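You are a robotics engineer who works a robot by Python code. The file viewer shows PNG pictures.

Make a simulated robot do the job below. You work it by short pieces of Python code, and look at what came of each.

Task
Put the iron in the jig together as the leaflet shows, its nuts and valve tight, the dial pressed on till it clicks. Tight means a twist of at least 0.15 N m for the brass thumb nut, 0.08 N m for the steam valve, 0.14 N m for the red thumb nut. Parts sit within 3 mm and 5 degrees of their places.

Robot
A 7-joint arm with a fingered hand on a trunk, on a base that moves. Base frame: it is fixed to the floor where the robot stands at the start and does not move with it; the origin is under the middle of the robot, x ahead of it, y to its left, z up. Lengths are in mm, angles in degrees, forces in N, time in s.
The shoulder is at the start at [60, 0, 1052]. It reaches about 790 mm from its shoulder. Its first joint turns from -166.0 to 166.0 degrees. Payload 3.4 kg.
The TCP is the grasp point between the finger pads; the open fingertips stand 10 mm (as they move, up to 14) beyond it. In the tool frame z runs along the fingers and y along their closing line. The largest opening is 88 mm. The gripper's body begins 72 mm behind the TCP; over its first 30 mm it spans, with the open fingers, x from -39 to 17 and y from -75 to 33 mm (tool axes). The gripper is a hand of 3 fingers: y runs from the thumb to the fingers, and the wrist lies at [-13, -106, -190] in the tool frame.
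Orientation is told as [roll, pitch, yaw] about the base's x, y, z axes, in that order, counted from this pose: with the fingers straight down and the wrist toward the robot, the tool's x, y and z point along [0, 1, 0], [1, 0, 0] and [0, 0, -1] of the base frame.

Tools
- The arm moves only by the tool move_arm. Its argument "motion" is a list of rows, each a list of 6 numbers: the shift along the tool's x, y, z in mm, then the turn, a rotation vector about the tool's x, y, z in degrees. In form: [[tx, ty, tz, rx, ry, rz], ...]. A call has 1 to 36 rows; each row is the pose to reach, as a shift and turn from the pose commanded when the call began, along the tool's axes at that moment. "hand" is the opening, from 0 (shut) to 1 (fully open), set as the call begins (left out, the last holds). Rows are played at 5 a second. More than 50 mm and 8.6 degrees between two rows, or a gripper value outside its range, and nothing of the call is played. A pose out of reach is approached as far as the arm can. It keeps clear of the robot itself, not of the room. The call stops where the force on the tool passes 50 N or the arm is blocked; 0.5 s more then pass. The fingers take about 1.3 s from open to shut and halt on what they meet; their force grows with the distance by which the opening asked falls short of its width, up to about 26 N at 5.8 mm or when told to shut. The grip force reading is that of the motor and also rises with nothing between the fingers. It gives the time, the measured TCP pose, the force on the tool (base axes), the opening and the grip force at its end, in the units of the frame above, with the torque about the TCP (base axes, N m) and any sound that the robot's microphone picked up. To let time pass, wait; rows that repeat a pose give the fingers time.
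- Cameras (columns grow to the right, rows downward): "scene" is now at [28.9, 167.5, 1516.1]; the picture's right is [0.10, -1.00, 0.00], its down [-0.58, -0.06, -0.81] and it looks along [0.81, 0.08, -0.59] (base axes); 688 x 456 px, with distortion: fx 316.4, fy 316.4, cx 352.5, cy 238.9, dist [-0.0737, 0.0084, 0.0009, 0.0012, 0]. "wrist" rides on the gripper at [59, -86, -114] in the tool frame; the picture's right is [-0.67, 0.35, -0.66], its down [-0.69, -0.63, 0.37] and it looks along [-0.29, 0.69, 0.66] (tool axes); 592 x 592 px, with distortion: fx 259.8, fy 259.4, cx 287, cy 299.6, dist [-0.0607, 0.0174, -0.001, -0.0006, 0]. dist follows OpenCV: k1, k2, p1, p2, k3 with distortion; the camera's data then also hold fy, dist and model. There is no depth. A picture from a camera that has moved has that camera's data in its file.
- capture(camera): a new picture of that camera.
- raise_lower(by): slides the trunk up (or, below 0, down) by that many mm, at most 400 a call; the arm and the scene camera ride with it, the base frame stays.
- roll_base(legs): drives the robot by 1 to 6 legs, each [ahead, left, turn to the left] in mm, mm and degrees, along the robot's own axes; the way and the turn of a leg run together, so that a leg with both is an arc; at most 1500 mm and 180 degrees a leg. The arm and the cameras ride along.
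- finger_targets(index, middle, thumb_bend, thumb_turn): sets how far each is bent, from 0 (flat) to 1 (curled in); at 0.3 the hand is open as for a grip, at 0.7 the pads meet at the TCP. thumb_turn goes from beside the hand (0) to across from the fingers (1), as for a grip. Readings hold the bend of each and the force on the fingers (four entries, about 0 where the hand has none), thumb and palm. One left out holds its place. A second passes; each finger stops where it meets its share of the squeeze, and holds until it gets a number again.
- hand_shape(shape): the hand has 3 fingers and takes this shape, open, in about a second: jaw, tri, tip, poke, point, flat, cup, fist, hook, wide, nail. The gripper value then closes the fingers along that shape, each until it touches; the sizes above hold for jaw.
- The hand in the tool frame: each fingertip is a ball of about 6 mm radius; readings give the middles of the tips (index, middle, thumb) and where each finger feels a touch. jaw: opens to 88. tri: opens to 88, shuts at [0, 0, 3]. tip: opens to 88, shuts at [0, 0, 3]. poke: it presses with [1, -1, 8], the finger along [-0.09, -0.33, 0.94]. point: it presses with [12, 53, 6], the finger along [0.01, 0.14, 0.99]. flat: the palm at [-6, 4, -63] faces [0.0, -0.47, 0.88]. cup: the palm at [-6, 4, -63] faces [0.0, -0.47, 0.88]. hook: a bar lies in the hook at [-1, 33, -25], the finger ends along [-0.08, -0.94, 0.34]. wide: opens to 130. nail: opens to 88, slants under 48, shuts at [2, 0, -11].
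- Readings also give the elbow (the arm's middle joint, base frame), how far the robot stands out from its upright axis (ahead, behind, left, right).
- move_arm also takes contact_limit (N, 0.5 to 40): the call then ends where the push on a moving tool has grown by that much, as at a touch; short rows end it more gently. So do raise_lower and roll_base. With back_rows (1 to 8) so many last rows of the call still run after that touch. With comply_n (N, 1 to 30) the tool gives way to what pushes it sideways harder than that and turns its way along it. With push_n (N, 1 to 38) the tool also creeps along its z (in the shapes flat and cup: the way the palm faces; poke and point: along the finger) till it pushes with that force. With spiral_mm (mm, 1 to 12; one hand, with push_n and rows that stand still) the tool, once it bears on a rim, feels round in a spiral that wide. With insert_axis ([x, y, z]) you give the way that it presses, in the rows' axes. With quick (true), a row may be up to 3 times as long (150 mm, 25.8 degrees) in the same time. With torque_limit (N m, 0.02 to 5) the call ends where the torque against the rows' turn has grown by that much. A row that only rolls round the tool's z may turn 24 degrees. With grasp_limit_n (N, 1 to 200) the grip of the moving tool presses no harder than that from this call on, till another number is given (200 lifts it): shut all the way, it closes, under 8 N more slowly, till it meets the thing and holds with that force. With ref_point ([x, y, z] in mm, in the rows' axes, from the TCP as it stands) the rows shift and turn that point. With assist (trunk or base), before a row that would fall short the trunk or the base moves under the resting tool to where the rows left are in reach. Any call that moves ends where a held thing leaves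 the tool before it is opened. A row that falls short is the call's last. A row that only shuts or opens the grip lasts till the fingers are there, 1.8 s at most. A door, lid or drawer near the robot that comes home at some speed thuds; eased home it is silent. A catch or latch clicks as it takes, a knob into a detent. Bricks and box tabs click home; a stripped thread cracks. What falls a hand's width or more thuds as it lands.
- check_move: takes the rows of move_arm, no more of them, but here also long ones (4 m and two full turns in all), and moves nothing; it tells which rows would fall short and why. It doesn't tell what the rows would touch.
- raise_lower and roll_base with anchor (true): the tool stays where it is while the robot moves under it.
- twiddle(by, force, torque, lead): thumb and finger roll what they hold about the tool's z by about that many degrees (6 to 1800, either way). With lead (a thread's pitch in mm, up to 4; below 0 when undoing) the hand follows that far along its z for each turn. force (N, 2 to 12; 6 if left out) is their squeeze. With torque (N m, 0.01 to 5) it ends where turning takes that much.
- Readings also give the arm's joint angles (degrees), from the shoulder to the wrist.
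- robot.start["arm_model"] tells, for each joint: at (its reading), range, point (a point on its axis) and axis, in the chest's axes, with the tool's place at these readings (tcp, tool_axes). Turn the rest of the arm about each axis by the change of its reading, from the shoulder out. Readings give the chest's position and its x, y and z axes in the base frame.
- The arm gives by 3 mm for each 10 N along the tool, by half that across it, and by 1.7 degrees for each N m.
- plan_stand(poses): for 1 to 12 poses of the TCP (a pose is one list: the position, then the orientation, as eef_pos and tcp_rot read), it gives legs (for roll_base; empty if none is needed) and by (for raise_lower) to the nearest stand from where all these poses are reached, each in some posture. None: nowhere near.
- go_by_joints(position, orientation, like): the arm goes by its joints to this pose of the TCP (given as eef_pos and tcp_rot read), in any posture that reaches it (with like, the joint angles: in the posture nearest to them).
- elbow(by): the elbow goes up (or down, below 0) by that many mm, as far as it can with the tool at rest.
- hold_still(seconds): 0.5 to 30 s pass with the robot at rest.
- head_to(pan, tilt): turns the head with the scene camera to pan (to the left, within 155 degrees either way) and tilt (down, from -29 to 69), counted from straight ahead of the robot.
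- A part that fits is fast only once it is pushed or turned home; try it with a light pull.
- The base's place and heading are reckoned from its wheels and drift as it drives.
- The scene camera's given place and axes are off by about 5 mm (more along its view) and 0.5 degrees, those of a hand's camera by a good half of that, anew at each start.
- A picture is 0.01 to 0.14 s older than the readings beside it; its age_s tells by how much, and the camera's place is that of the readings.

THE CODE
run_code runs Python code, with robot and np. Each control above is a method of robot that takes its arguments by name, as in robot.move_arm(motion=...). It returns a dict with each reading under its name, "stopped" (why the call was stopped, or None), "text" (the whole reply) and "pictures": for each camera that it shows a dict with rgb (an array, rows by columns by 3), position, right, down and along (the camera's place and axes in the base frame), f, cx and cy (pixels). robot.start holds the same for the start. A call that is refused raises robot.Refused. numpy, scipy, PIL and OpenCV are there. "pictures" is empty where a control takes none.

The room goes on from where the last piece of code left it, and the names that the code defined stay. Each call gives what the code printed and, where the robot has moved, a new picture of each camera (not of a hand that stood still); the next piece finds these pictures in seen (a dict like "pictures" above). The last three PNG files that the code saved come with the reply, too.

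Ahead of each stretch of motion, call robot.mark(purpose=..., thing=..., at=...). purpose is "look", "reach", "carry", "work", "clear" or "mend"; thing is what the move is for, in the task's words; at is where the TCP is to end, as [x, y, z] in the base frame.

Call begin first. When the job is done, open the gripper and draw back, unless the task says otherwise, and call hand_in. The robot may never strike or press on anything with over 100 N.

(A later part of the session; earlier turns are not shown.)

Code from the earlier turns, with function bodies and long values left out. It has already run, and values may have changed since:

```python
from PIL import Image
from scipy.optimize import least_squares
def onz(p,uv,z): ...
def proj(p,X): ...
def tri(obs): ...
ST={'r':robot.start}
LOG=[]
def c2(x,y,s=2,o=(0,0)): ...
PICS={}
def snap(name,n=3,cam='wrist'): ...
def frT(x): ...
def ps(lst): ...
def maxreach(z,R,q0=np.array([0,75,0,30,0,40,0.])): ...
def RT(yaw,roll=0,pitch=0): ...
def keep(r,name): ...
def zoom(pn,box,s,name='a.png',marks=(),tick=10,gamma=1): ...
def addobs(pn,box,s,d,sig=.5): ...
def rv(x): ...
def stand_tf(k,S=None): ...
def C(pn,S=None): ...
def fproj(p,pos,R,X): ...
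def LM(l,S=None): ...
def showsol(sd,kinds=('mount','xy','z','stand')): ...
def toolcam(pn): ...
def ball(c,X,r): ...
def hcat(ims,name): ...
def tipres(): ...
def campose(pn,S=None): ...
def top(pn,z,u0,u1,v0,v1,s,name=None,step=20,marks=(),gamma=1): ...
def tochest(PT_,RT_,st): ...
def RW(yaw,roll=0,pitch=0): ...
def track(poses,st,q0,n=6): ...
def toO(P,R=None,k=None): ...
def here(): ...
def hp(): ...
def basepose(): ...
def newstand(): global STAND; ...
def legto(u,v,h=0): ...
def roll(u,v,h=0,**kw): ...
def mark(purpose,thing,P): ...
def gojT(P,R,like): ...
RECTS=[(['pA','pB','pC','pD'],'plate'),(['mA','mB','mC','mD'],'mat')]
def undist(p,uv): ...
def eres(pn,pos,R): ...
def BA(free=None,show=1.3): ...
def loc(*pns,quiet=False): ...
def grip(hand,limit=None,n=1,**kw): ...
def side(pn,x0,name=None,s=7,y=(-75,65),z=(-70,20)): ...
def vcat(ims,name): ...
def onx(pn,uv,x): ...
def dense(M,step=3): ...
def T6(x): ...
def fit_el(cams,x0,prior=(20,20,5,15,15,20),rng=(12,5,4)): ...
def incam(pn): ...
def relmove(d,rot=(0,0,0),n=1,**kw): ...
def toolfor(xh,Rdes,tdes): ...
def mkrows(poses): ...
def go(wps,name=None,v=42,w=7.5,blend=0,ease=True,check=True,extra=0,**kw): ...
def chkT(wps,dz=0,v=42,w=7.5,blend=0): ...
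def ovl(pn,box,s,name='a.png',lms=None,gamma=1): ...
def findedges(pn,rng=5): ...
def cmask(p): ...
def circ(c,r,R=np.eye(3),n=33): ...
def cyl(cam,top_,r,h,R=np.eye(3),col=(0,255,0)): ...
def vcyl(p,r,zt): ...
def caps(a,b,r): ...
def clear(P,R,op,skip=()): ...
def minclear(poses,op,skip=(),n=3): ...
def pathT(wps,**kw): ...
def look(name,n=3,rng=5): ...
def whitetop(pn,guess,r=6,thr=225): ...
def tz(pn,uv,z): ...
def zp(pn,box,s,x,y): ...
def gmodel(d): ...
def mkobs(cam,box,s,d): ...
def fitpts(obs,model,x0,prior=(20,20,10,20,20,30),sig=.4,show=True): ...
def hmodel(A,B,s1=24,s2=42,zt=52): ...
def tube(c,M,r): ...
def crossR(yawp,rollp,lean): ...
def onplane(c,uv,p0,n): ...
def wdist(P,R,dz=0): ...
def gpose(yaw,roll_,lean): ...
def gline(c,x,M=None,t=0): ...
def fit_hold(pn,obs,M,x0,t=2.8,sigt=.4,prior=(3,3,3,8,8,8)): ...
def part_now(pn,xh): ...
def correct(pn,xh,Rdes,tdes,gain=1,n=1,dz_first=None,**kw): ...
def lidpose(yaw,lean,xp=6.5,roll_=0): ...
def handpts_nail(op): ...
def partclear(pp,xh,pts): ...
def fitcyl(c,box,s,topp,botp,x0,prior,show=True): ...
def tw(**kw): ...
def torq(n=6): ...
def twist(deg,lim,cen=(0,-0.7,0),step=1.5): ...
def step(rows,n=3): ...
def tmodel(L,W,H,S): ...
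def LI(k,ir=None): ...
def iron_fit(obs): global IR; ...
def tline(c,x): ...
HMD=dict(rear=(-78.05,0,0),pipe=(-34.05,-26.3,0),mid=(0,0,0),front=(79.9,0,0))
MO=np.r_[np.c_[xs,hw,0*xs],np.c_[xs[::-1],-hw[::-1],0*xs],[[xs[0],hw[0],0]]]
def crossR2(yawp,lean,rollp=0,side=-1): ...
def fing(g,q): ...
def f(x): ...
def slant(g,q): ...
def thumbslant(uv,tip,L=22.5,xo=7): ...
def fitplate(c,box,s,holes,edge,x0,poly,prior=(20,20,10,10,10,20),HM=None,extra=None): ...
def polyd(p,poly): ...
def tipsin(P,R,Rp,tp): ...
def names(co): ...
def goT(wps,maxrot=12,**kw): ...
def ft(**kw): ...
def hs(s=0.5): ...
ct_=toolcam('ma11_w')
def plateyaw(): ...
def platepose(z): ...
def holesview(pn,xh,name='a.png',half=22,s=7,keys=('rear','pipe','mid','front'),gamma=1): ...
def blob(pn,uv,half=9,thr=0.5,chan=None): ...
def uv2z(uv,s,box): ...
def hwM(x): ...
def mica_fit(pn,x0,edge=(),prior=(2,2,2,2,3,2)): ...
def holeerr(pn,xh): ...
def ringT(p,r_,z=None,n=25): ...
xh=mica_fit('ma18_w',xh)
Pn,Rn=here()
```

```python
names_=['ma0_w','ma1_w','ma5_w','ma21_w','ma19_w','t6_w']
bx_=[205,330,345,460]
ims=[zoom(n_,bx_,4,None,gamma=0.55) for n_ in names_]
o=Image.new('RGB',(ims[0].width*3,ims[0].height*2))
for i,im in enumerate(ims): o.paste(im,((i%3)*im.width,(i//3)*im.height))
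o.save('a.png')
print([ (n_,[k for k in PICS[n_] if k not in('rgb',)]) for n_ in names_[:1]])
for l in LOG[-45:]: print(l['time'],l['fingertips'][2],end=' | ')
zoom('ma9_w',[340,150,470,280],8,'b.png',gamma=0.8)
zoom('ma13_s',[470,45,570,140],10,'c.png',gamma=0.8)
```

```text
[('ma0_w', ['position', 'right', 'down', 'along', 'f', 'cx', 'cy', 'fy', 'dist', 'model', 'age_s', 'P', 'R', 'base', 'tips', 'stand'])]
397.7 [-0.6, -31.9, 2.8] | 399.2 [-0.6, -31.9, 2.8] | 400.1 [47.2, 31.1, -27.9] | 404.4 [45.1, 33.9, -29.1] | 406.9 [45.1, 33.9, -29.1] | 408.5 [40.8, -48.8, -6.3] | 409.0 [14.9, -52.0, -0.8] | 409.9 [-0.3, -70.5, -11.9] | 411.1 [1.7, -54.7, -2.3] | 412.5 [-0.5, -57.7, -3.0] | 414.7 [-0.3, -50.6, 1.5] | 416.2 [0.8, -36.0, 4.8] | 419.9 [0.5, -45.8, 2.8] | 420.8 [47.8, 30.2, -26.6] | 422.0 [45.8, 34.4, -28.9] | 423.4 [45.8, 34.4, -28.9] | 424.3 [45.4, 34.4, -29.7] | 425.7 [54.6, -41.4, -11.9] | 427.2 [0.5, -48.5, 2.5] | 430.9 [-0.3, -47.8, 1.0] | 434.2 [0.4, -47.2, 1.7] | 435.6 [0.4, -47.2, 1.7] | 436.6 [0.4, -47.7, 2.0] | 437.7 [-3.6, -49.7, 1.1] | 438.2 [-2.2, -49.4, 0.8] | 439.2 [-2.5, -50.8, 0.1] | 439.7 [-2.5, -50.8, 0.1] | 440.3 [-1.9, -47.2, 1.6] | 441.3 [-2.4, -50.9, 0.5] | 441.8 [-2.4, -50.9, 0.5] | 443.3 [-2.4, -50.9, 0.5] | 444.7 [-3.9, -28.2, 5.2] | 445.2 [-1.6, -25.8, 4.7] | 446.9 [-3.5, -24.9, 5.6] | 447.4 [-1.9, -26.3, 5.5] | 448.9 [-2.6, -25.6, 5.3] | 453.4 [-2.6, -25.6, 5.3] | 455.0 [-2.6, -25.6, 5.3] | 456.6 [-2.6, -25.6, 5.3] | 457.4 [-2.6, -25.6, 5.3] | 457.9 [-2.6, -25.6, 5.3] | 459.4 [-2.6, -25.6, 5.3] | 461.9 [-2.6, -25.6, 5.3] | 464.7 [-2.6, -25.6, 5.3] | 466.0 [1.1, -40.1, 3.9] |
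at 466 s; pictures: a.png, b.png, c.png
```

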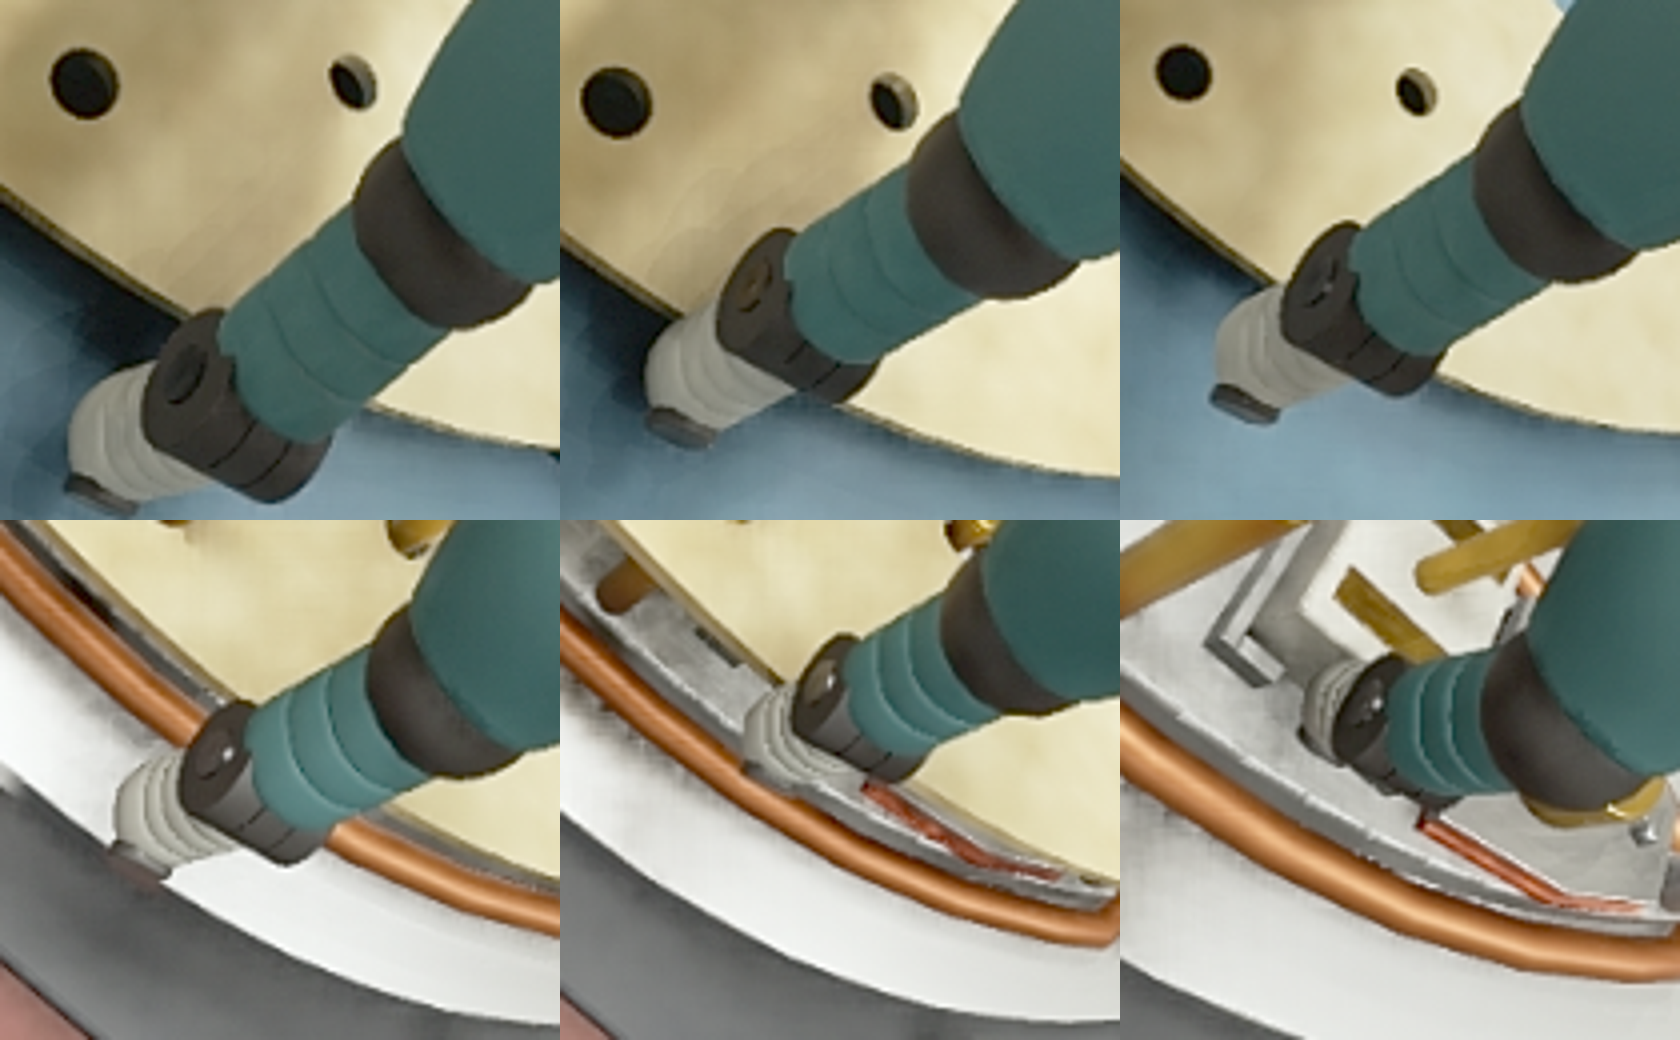

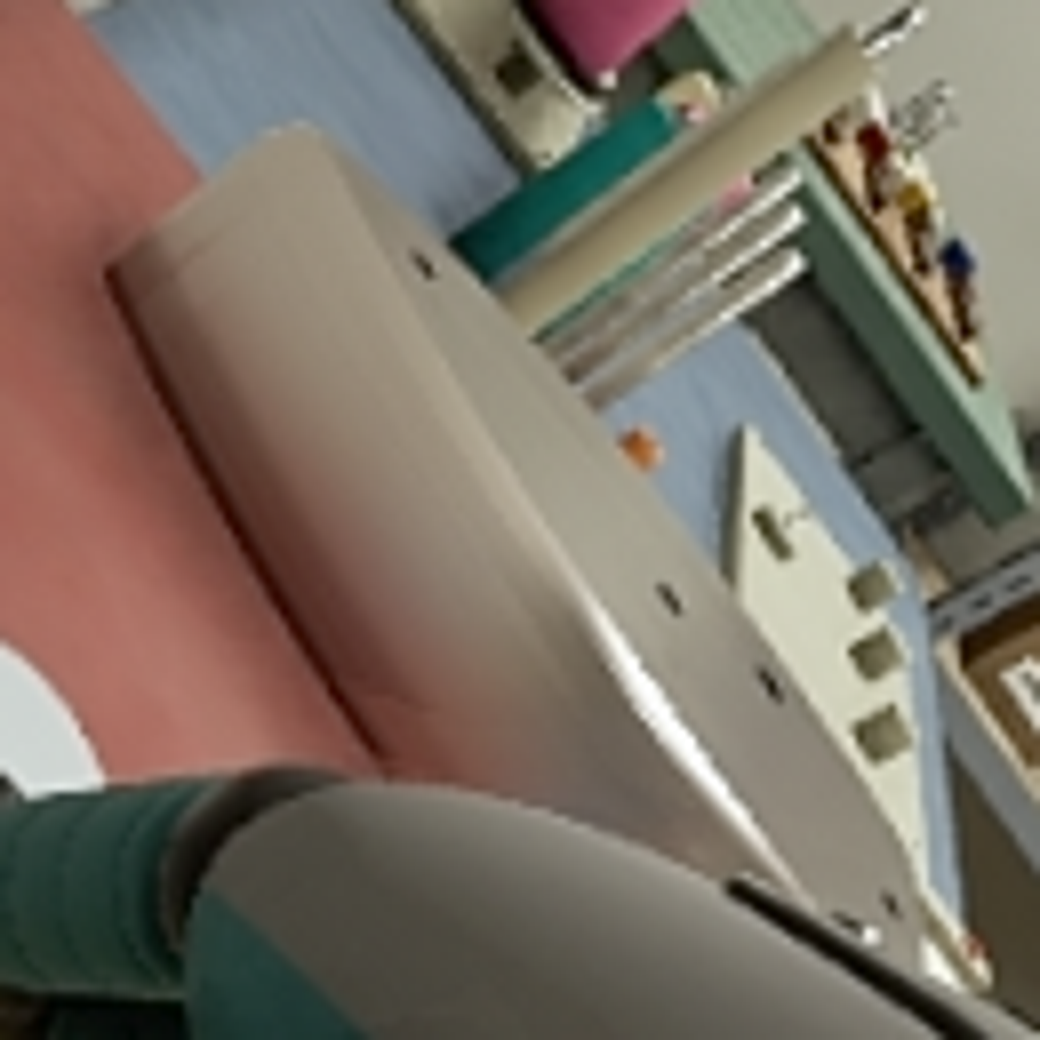

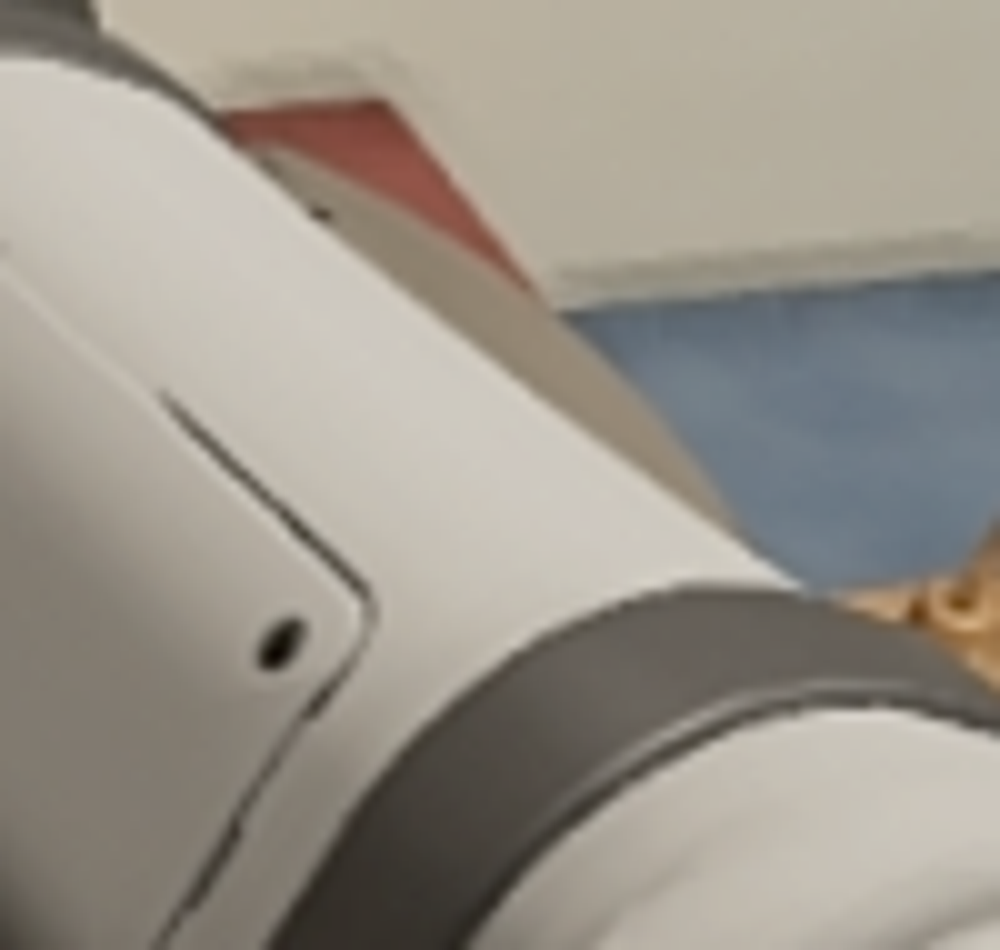

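```python
pins={'ma0_w':(184,373),'ma1_w':(197,288),'ma5_w':(199,281),'ma21_w':(220,235),'ma19_w':(262,168),'t6_w':(245,186)}
tp_={k:np.array(PICS[k]['tips'][2],float) for k in pins};print(tp_)
def f_(x):
    e=[]
    for i,k in enumerate(pins):
        s_=np.radians(x[2+i]);X=tp_[k]+x[8+3*i:11+3*i]+[x[0],x[1]*np.sin(s_),-x[1]*np.cos(s_)]
        e+=list((proj(ct_,X)[0]-np.array(c2(*pins[k],4,bx_)))/.3)+list(x[8+3*i:11+3*i]/.6)
    return np.r_[e,(x[0]-8)/1.0,(x[1]-17)/3]
s_=least_squares(f_,np.r_[8,17,np.zeros(6)+10,np.zeros(18)]);print(s_.x[:8].round(1),np.sqrt(np.diag(np.linalg.inv(s_.jac.T@s_.jac)))[:8].round(1),np.abs(s_.fun).max())
zoom('ma0_s',[470,45,570,140],10,'c.png',gamma=0.8)
zoom('ma3_w',[320,140,460,290],7,'b.png',gamma=0.8)
```

```text
{'ma0_w': array([ -0.5, -57.7,  -3. ]), 'ma1_w': array([ -0.3, -50.6,   1.5]), 'ma5_w': array([  0.5, -48.5,   2.5]), 'ma21_w': array([  1.1, -40.1,   3.9]), 'ma19_w': array([ -2.6, -25.6,   5.3]), 't6_w': array([  0.1, -23.6,   2.6])}
[  7.4  18.3   9.1  18.4  13.8   6.1  -3.5 -23.7] [0.8 1.5 3.3 4.6 4.2 3.7 3.3 2. ] 1.5916341671953944
at 466 s; pictures: c.png, b.png
```

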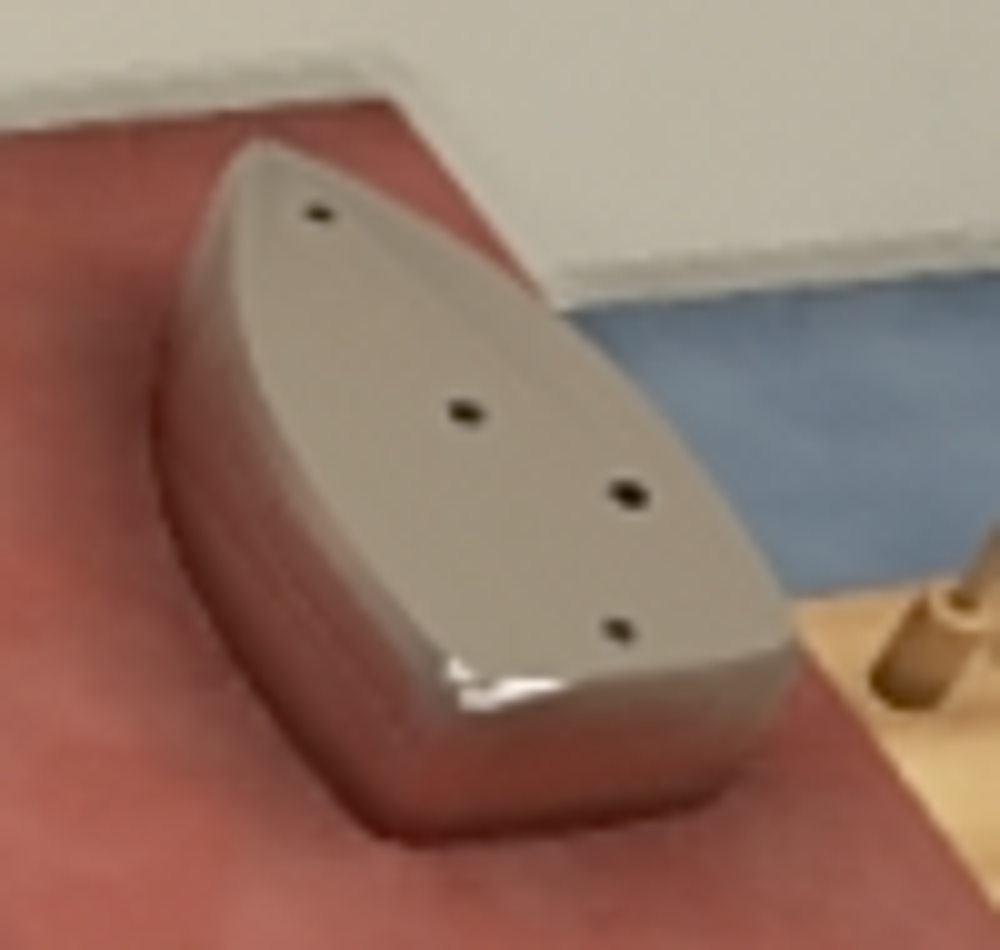

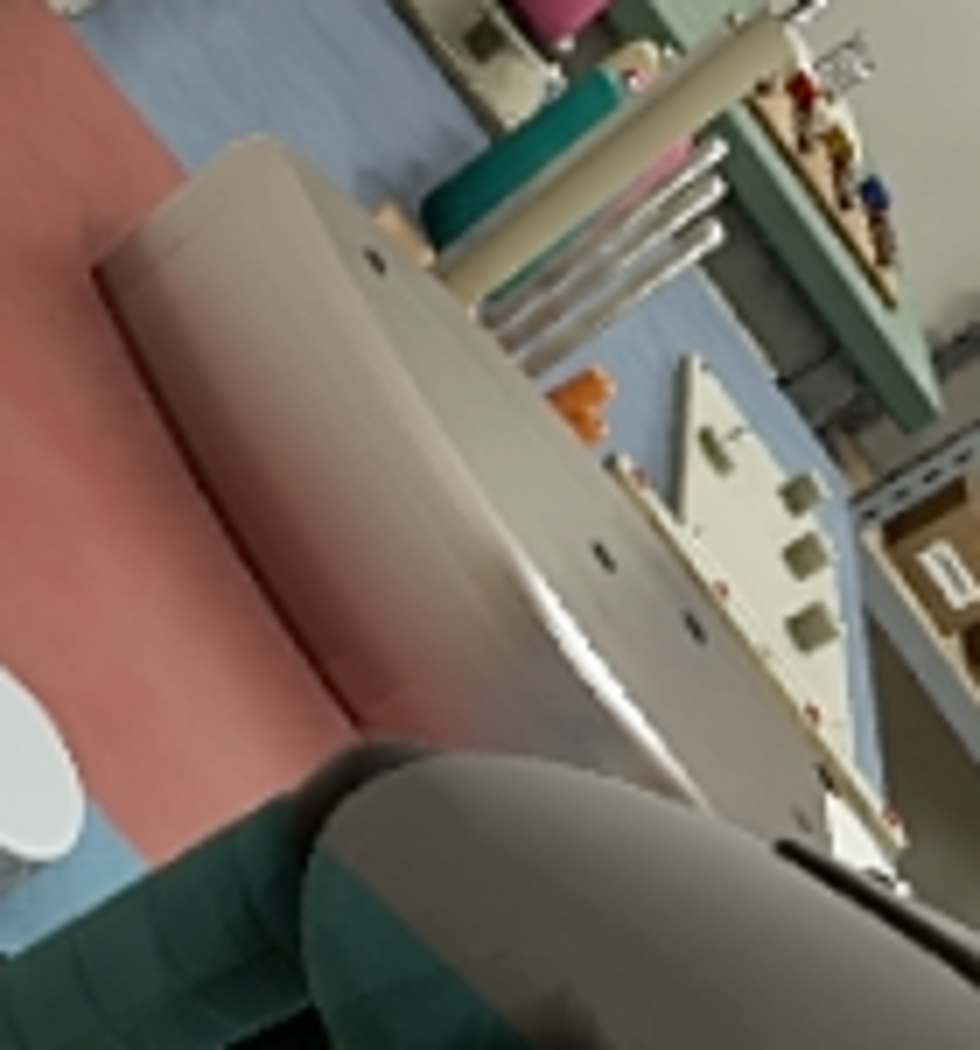

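```python
for k in ['m3_w','m4_w','m5_w','m6_w','ma0_w','ma1_w','ma5_w','ma19_w','t6_w']: print(k,PICS[k]['tips'])
names_=['m4_w','m5_w','ma0_w','ma1_w','ma5_w','t6_w']
bx2=[275,225,395,325]
ims=[zoom(n_,bx2,5,None,gamma=0.55,marks=[(proj(ct_,np.array(PICS[n_]['tips'],float)),(255,0,0))]) for n_ in names_]
o=Image.new('RGB',(ims[0].width*3,ims[0].height*2))
for i,im in enumerate(ims): o.paste(im,((i%3)*im.width,(i//3)*im.height))
o.save('a.png')
zoom('m4_w',[170,340,360,520],5,'b.png',gamma=0.55,marks=[(proj(ct_,np.array(PICS['m4_w']['tips'],float)),(255,0,0))])
```

```text
m3_w [[14.3, 76.2, -15.6], [-7.6, 85.1, -12.1], [45.1, 33.9, -29.1]]
m4_w [[6.3, 14.3, -2.0], [-8.0, 13.3, 2.9], [40.8, -48.8, -6.3]]
m5_w [[4.7, 53.4, -0.9], [-9.0, 56.4, -1.3], [1.7, -54.7, -2.3]]
m6_w [[4.7, 57.0, -1.3], [-9.2, 57.7, -0.9], [-0.5, -57.7, -3.0]]
ma0_w [[4.7, 57.0, -1.3], [-9.2, 57.7, -0.9], [-0.5, -57.7, -3.0]]
ma1_w [[5.9, 44.7, 4.6], [-8.7, 43.4, 2.9], [-0.3, -50.6, 1.5]]
ma5_w [[8.3, 70.1, -8.9], [-8.9, 58.2, 3.7], [0.5, -48.5, 2.5]]
ma19_w [[8.7, 69.8, -9.8], [-8.5, 68.9, -0.3], [-2.6, -25.6, 5.3]]
t6_w [[7.9, 21.2, 4.0], [-6.9, 20.8, 3.1], [0.1, -23.6, 2.6]]
at 466 s; pictures: a.png, b.png
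```

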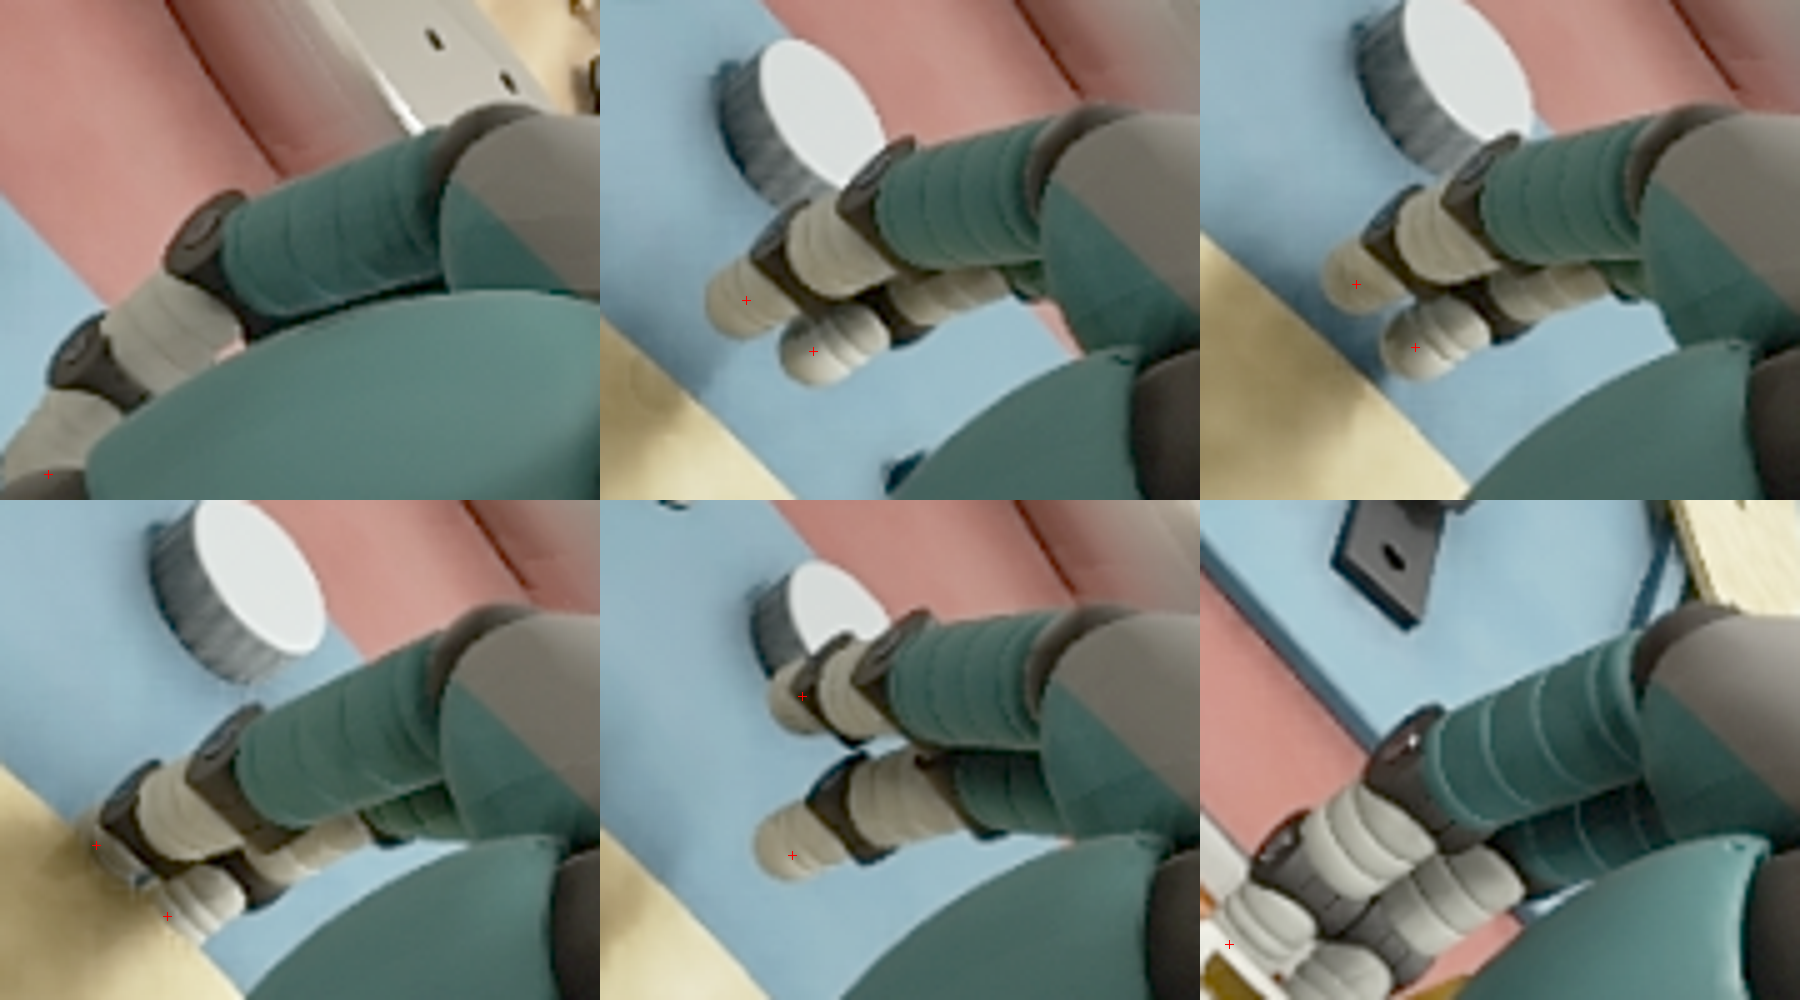

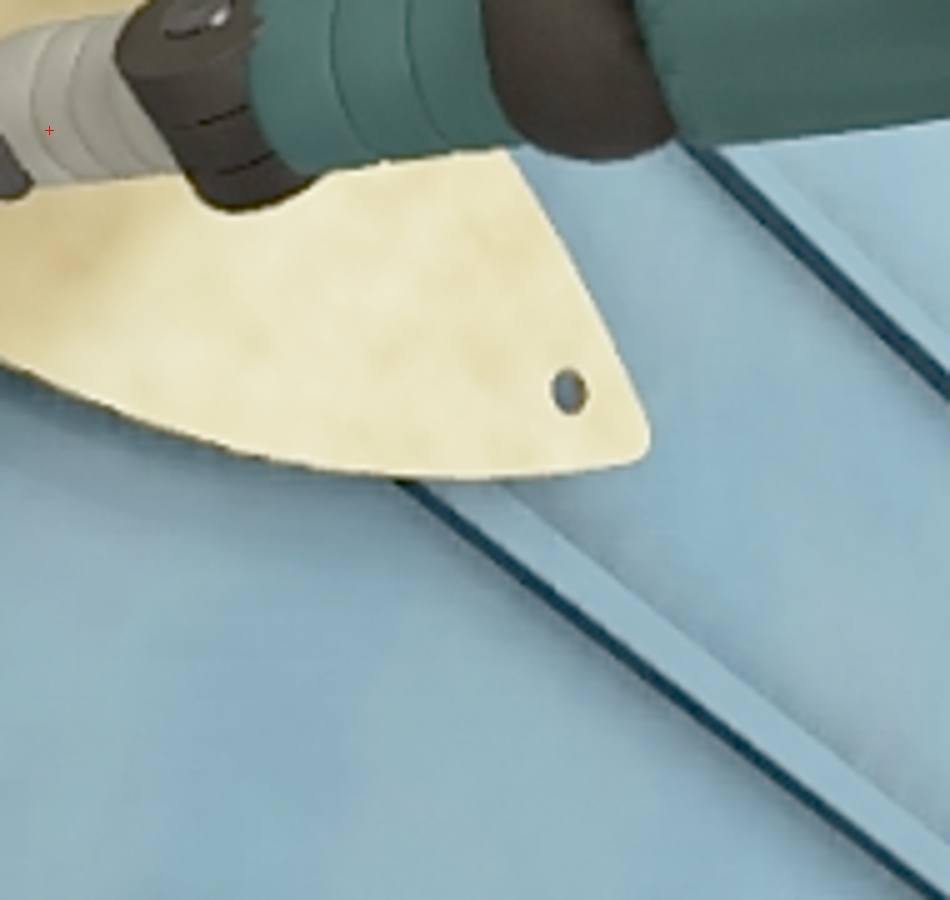

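```python
ob_={'m4_w':((75,353),(203,235)),'m5_w':((175,237),(272,180)),'ma0_w':((187,219),(280,173)),'ma1_w':((128,295),(222,247)),'ma5_w':((222,162),(285,150)),'t6_w':((78,350),(203,248))}
def chain(x,i,tx):
    M_=x[:3];l_=x[3:6];an=np.radians(x[7+3*i:10+3*i]);pts=[M_[1:]]
    for j in range(3): pts.append(pts[-1]+l_[j]*np.array([np.sin(an[j]),np.cos(an[j])]))
    pts=np.array(pts);ax_=(pts-pts[0])@np.array([0.88,0.47]);tip_ax=max(ax_[3],20)
    return pts
def f_(x):
    e=[]
    for i,k in enumerate(ob_):
        t_=np.array(PICS[k]['tips'][0],float);pts=chain(x,i,t_[0]);tx=t_[0]+x[25+i]
        for j,(uv,fr) in enumerate(zip(ob_[k],(0.8,0.52))):
            X=np.r_[x[0]+(tx-x[0])*fr+x[6],pts[2-j]];e+=list((proj(ct_,X)[0]-np.array(c2(*uv,5,bx2)))/.35)
        e+=list((pts[3]-t_[1:])/.6)+[x[25+i]/.5]
    return np.r_[e,(x[:7]-[8,28,-64,37,19,15,7])/[3,5,5,4,3,3,.7]]
s_=least_squares(f_,np.r_[8,28,-64,37,19,15,7,np.tile([25,10,10],6),np.zeros(6)]);sd_=np.sqrt(np.diag(np.linalg.inv(s_.jac.T@s_.jac)))
print(s_.x[:7].round(1),np.abs(s_.fun).max())
for i,k in enumerate(ob_): print(k,PICS[k]['tips'][0],s_.x[7+3*i:10+3*i].round(0),sd_[7+3*i:10+3*i].round(0))
```

```text
[ 10.6  24.  -63.4  36.3  21.3  13.5   5.7] 3.820733220382864
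m4_w [6.3, 14.3, -2.0] [ 17. -28. -53.] [3. 4. 5.]
m5_w [4.7, 53.4, -0.9] [37. 15.  9.] [2. 2. 3.]
ma0_w [4.7, 57.0, -1.3] [39. 20. 11.] [2. 1. 3.]
ma1_w [5.9, 44.7, 4.6] [19. 16. 13.] [3. 1. 3.]
ma5_w [8.3, 70.1, -8.9] [43. 40. 34.] [2. 1. 3.]
t6_w [7.9, 21.2, 4.0] [ 15. -17. -27.] [3. 3. 5.]
at 466 s; pictures: none, as the robot has not moved
```

```python
findedges('ma0_s',4);findedges('ma0_w',4);BA(lambda k:k in(('noise','ma0_s'),('noise','ma0_w')))
obs=mkobs(C('ma0_s'),[470,45],10,{'front':(319,213),'mid':(465,412),'pipe':(629,494),'rear':(618,630)})+mkobs(C('ma9_w'),[340,150],8,{'front':(424,264),'mid':(669,599),'pipe':(770,686),'rear':(891,903)})+mkobs(C('ma3_w'),[320,140],7,{'front':(374,262),'mid':(603,556),'pipe':(694,627),'rear':(803,818)})
xs=fitpts(obs,HMD,[440,-455,864,0,0,0],prior=(30,30,10,.3,.3,20))
Rs,ts=T6(xs)
top('ma0_s',xs[2],330,580,-540,-370,4,'a.png',marks=[(MO@Rs.T+ts,(255,0,0))],gamma=0.8)
top('ma0_s',822.3,330,580,-540,-370,4,'b.png',marks=[(MO@Rs.T+ts,(255,0,0))],gamma=0.8)
print([k for k in RECTS], RECTS)
```

```text
fit [ 420.05 -451.86  866.12    0.02    0.08    0.22] rms 0.17 px sd [0.26 0.56 0.25 0.29 0.19 0.46]
[(['pA', 'pB', 'pC', 'pD'], 'plate'), (['mA', 'mB', 'mC', 'mD'], 'mat')] [(['pA', 'pB', 'pC', 'pD'], 'plate'), (['mA', 'mB', 'mC', 'mD'], 'mat')]
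at 466 s; pictures: a.png, b.png
```

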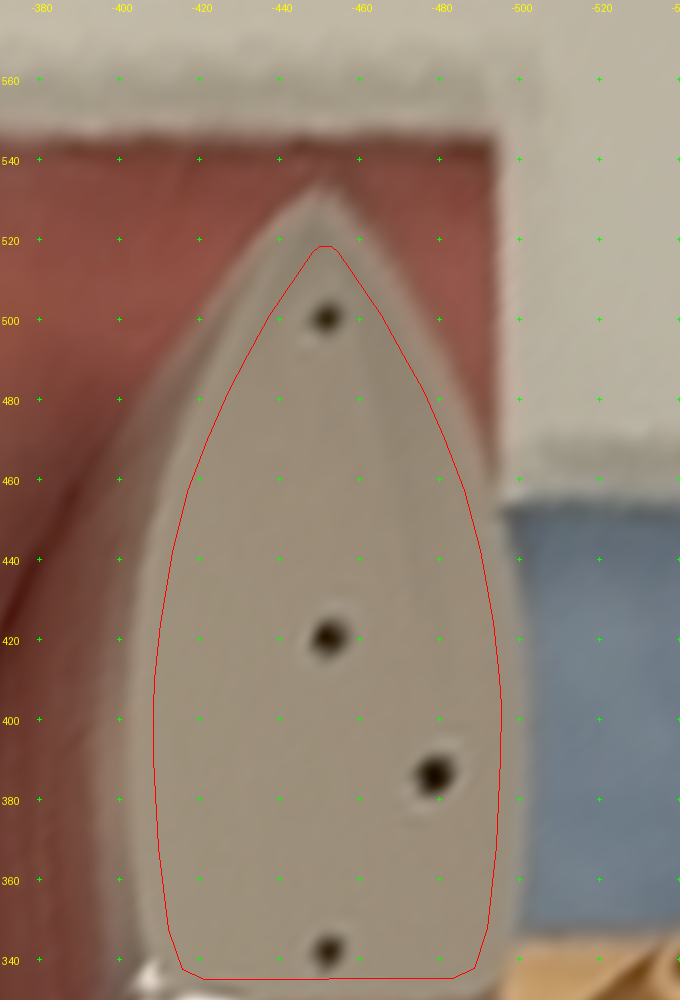

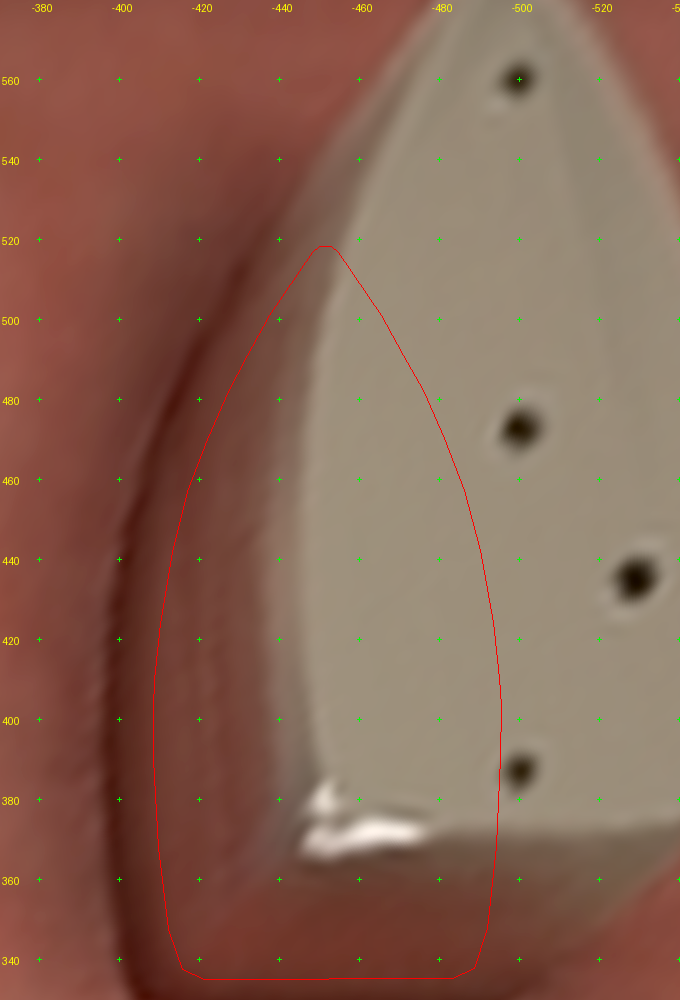

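```python
print([(k,PICS[k]['stand'],C(k)['position'].round(0).tolist()) for k in PICS if k.endswith('_s')])
zoom('ma14_s',[0,0,688,456],2,'a.png',gamma=0.6)
k0=[k for k in PICS if k.endswith('_s')][0];zoom(k0,[0,0,688,456],2,'b.png',gamma=0.6);print(k0)
print(robot.start['arm_model'])
```

```text
[('s3_s', 0, [-390.0, -3.0, 1476.0]), ('st_s', 0, [-359.0, 14.0, 1513.0]), ('s2_s', 0, [-390.0, -4.0, 1476.0]), ('s4_s', 0, [-389.0, -4.0, 1476.0]), ('el1_s', 1, [-221.0, -43.0, 1386.0]), ('el4_s', 1, [-221.0, -43.0, 1386.0]), ('el5_s', 1, [-220.0, -43.0, 1386.0]), ('el6_s', 1, [-221.0, -43.0, 1386.0]), ('el10_s', 1, [-221.0, -43.0, 1386.0]), ('el11_s', 1, [-221.0, -43.0, 1386.0]), ('el16_s', 1, [-221.0, -43.0, 1386.0]), ('sl1_s', 1, [-220.0, -43.0, 1387.0]), ('ga0_s', 2, [-190.0, 73.0, 1386.0]), ('g0_s', 2, [-190.0, 73.0, 1386.0]), ('g7_s', 3, [-312.0, 74.0, 1386.0]), ('l0_s', 4, [-190.0, 45.0, 1386.0]), ('l5_s', 5, [-310.0, 48.0, 1386.0]), ('n0_s', 5, [-309.0, 48.0, 1386.0]), ('n1_s', 6, [-269.0, 49.0, 1386.0]), ('t0_s', 6, [-270.0, 49.0, 1257.0]), ('m1_s', 7, [-153.0, 72.0, 1346.0]), ('ma0_s', 7, [-152.0, 72.0, 1346.0]), ('ma13_s', 7, [-153.0, 72.0, 1347.0]), ('ma14_s', 8, [-291.0, 66.0, 1347.0])]
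s3_s
{'at': [17.19, -19.41, -10.39, 125.86, 19.79, 41.59, -39.17], 'range': [[-164.0, 164.0], [-84.0, 118.0], [-147.0, 147.0], [2.0, 147.0], [-164.0, 164.0], [-115.0, 115.0], [-172.0, 172.0]], 'point': [[60.6, -0.4, -153.2], [60.7, -0.4, 0.3], [36.0, 7.2, 74.0], [6.8, 9.7, 257.1], [100.3, -38.2, 261.2], [282.1, -126.8, 200.3], [324.2, -126.8, 144.4]], 'axis': [[-0.0007, 0.0004, -1.0], [0.2956, 0.9553, 0.0002], [-0.3168, 0.0979, 0.9434], [0.4534, 0.8893, 0.06], [0.8608, -0.4194, -0.2883], [0.5049, 0.7751, 0.38], [0.6013, 0.0001, -0.799]], 'slides': [False, False, False, False, False, False, False], 'tcp': [387.9, -114.1, 10.4], 'tool_axes': [[0.0002, 1.0, 0.0002], [1.0, -0.0002, -0.0006], [-0.0006, 0.0002, -1.0]]}
at 466 s; pictures: a.png, b.png
```

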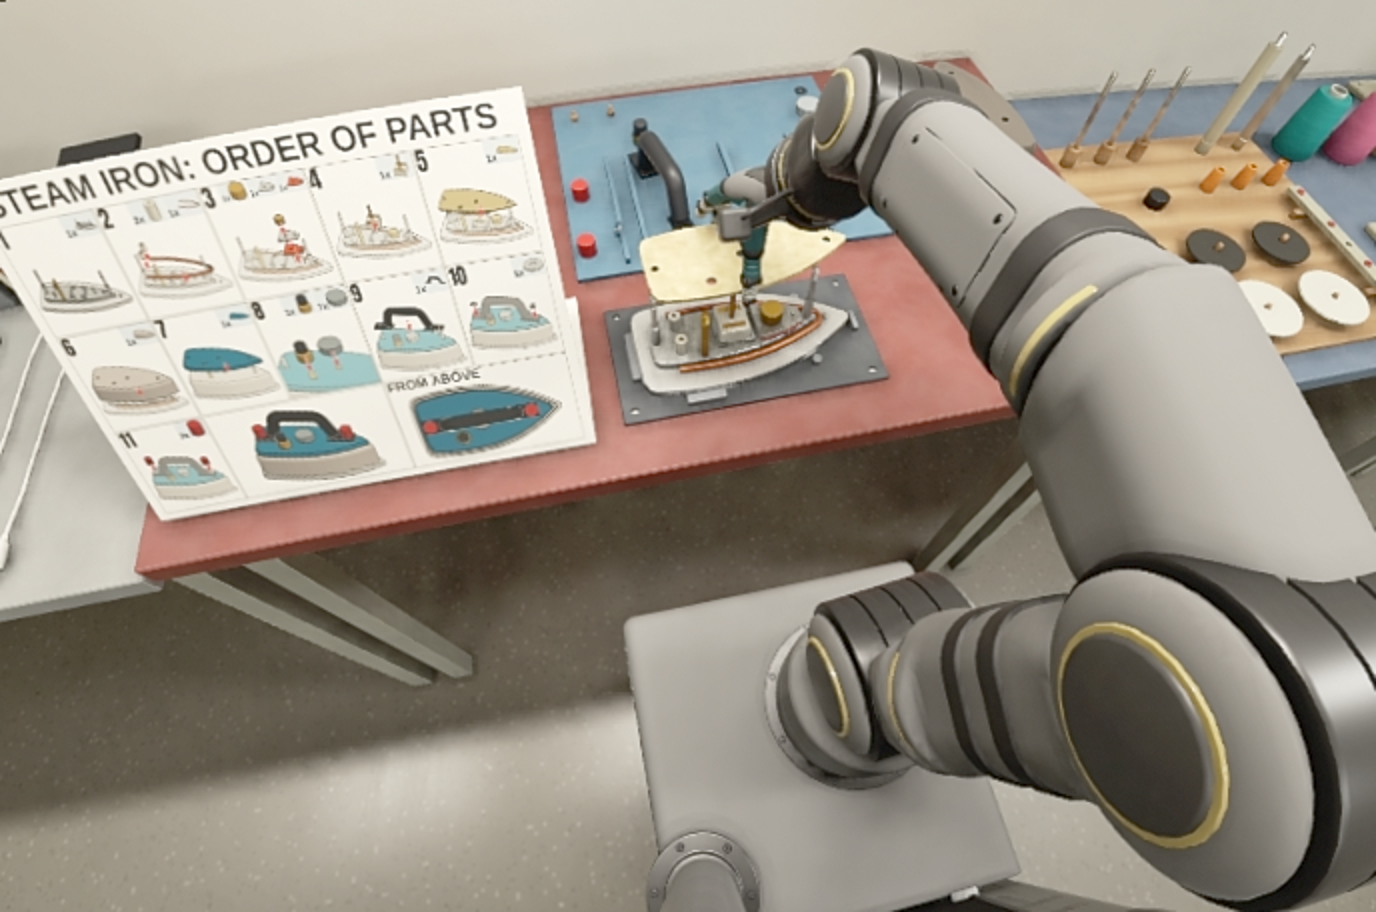

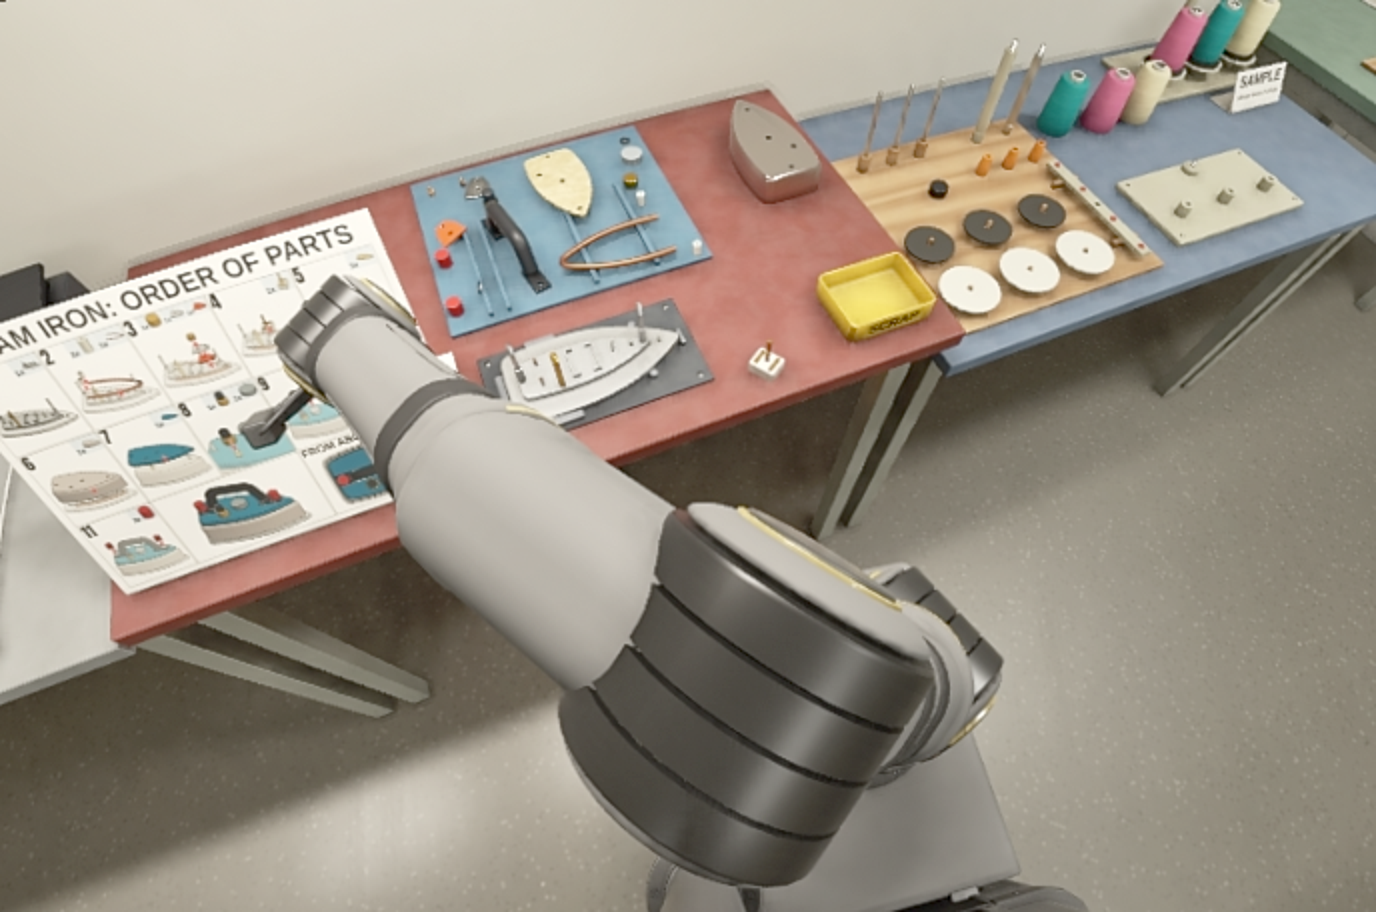

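```python
c=C('s3_s');c14=C('ma14_s');c0=C('ma0_s')
for nm,uv in (('leg R',(822,541)),('leg R neighbour',(850,526)),('leg L',(424,698)),('leg L neighbour',(388,713))): print(nm,onz(c,np.array(c2(*uv,2,[0,0])),0).round(0))
for nm,uv in (('front right',(962,333)),('back right',(770,90)),('front left',(112,640))): print(nm,onz(c,np.array(c2(*uv,2,[0,0])),822.3).round(0))
for nm,a,b in (('rod1 top',(879,92),(1181,137)),('rod2',(911,85),(1221,133)),('rod3',(942,79),(1258,130)),('tall1',(1015,42),(1360,96))):
    try: print(nm,tri([(c,np.array(c2(*a,2,[0,0]))),(c0,np.array(c2(*b,2,[0,0])))]))
    except Exception as e: print(e)
for nm,uv in (('plate FL',(626,620)),('plate FR',(912,562)),('plate BR',(1018,872))): print(nm,onz(c14,np.array(c2(*uv,2,[0,0])),923.2-165).round(0))
print(basepose(),ST['r']['stands out'])
```

```text
leg R [  41. -508.    0.]
leg R neighbour [  50. -593.    0.]
leg L [ 45. 501.   0.]
leg L neighbour [ 43. 586.   0.]
front right [  -6. -542.  822.]
back right [ 603. -548.  822.]
front left [ -9. 540. 822.]
rod1 top (array([ 423.95, -647.77,  895.21]), [0.52, 0.52])
rod2 (array([ 424.9 , -709.18,  894.94]), [0.04, 0.04])
rod3 (array([ 429.92, -774.96,  890.59]), [0.59, 0.59])
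tall1 (array([ 433.87, -911.67,  927.98]), [0.86, 0.86])
plate FL [-123.  104.  758.]
plate FR [-126. -181.  758.]
plate BR [-401. -175.  758.]
(np.float64(-296.9390267975039), np.float64(-81.86114274119738), np.float64(-0.3689229062970778)) [487.0, 273.0, 265.0, 276.0]
at 466 s; pictures: none, as the robot has not moved
```

```python
zoom('ma14_w',[0,400,220,592],5,'a.png',gamma=0.6)
top('ma14_w',0,-300,100,-450,200,1.6,'b.png',step=50,gamma=0.6)
top('ma14_w',300,-300,100,-450,200,1.6,'c.png',step=50,gamma=0.6)
print(C('ma14_w')['position'])
for l in LOG[::12]: print(l['robot x, y, heading'],l['stands out'],end=' | ')
```

```text
[  11.69  -16.18 1073.87]
[-3.7, -1.9, -0.1] [451.0, 245.0, 238.0, 237.0] | [205.7, -8.8, 11.2] [595.0, 277.0, 273.0, 264.0] | [205.7, -8.8, 11.2] [589.0, 277.0, 273.0, 264.0] | [205.7, -8.8, 11.2] [518.0, 277.0, 273.0, 264.0] | [205.7, -8.8, 11.2] [614.0, 277.0, 273.0, 264.0] | [205.7, -8.8, 11.2] [398.0, 277.0, 273.0, 264.0] | [213.0, 114.6, 11.3] [509.0, 259.0, 270.0, 280.0] | [217.3, 88.6, 10.9] [745.0, 259.0, 265.0, 268.0] | [96.5, 66.6, 11.1] [498.0, 274.0, 266.0, 270.0] | [138.1, 73.1, 11.4] [435.0, 269.0, 265.0, 270.0] | [138.1, 73.1, 11.4] [441.0, 269.0, 265.0, 270.0] | [138.1, 73.1, 11.4] [447.0, 269.0, 265.0, 270.0] | [138.1, 73.1, 11.4] [455.0, 269.0, 265.0, 270.0] | [251.8, 121.3, 11.6] [533.0, 279.0, 263.0, 276.0] | [251.8, 121.3, 11.6] [709.0, 278.0, 263.0, 276.0] | [251.8, 121.3, 11.6] [706.0, 278.0, 263.0, 276.0] | [112.0, 84.0, 11.1] [478.0, 273.0, 265.0, 276.0] |
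at 466 s; pictures: a.png, b.png, c.png
```

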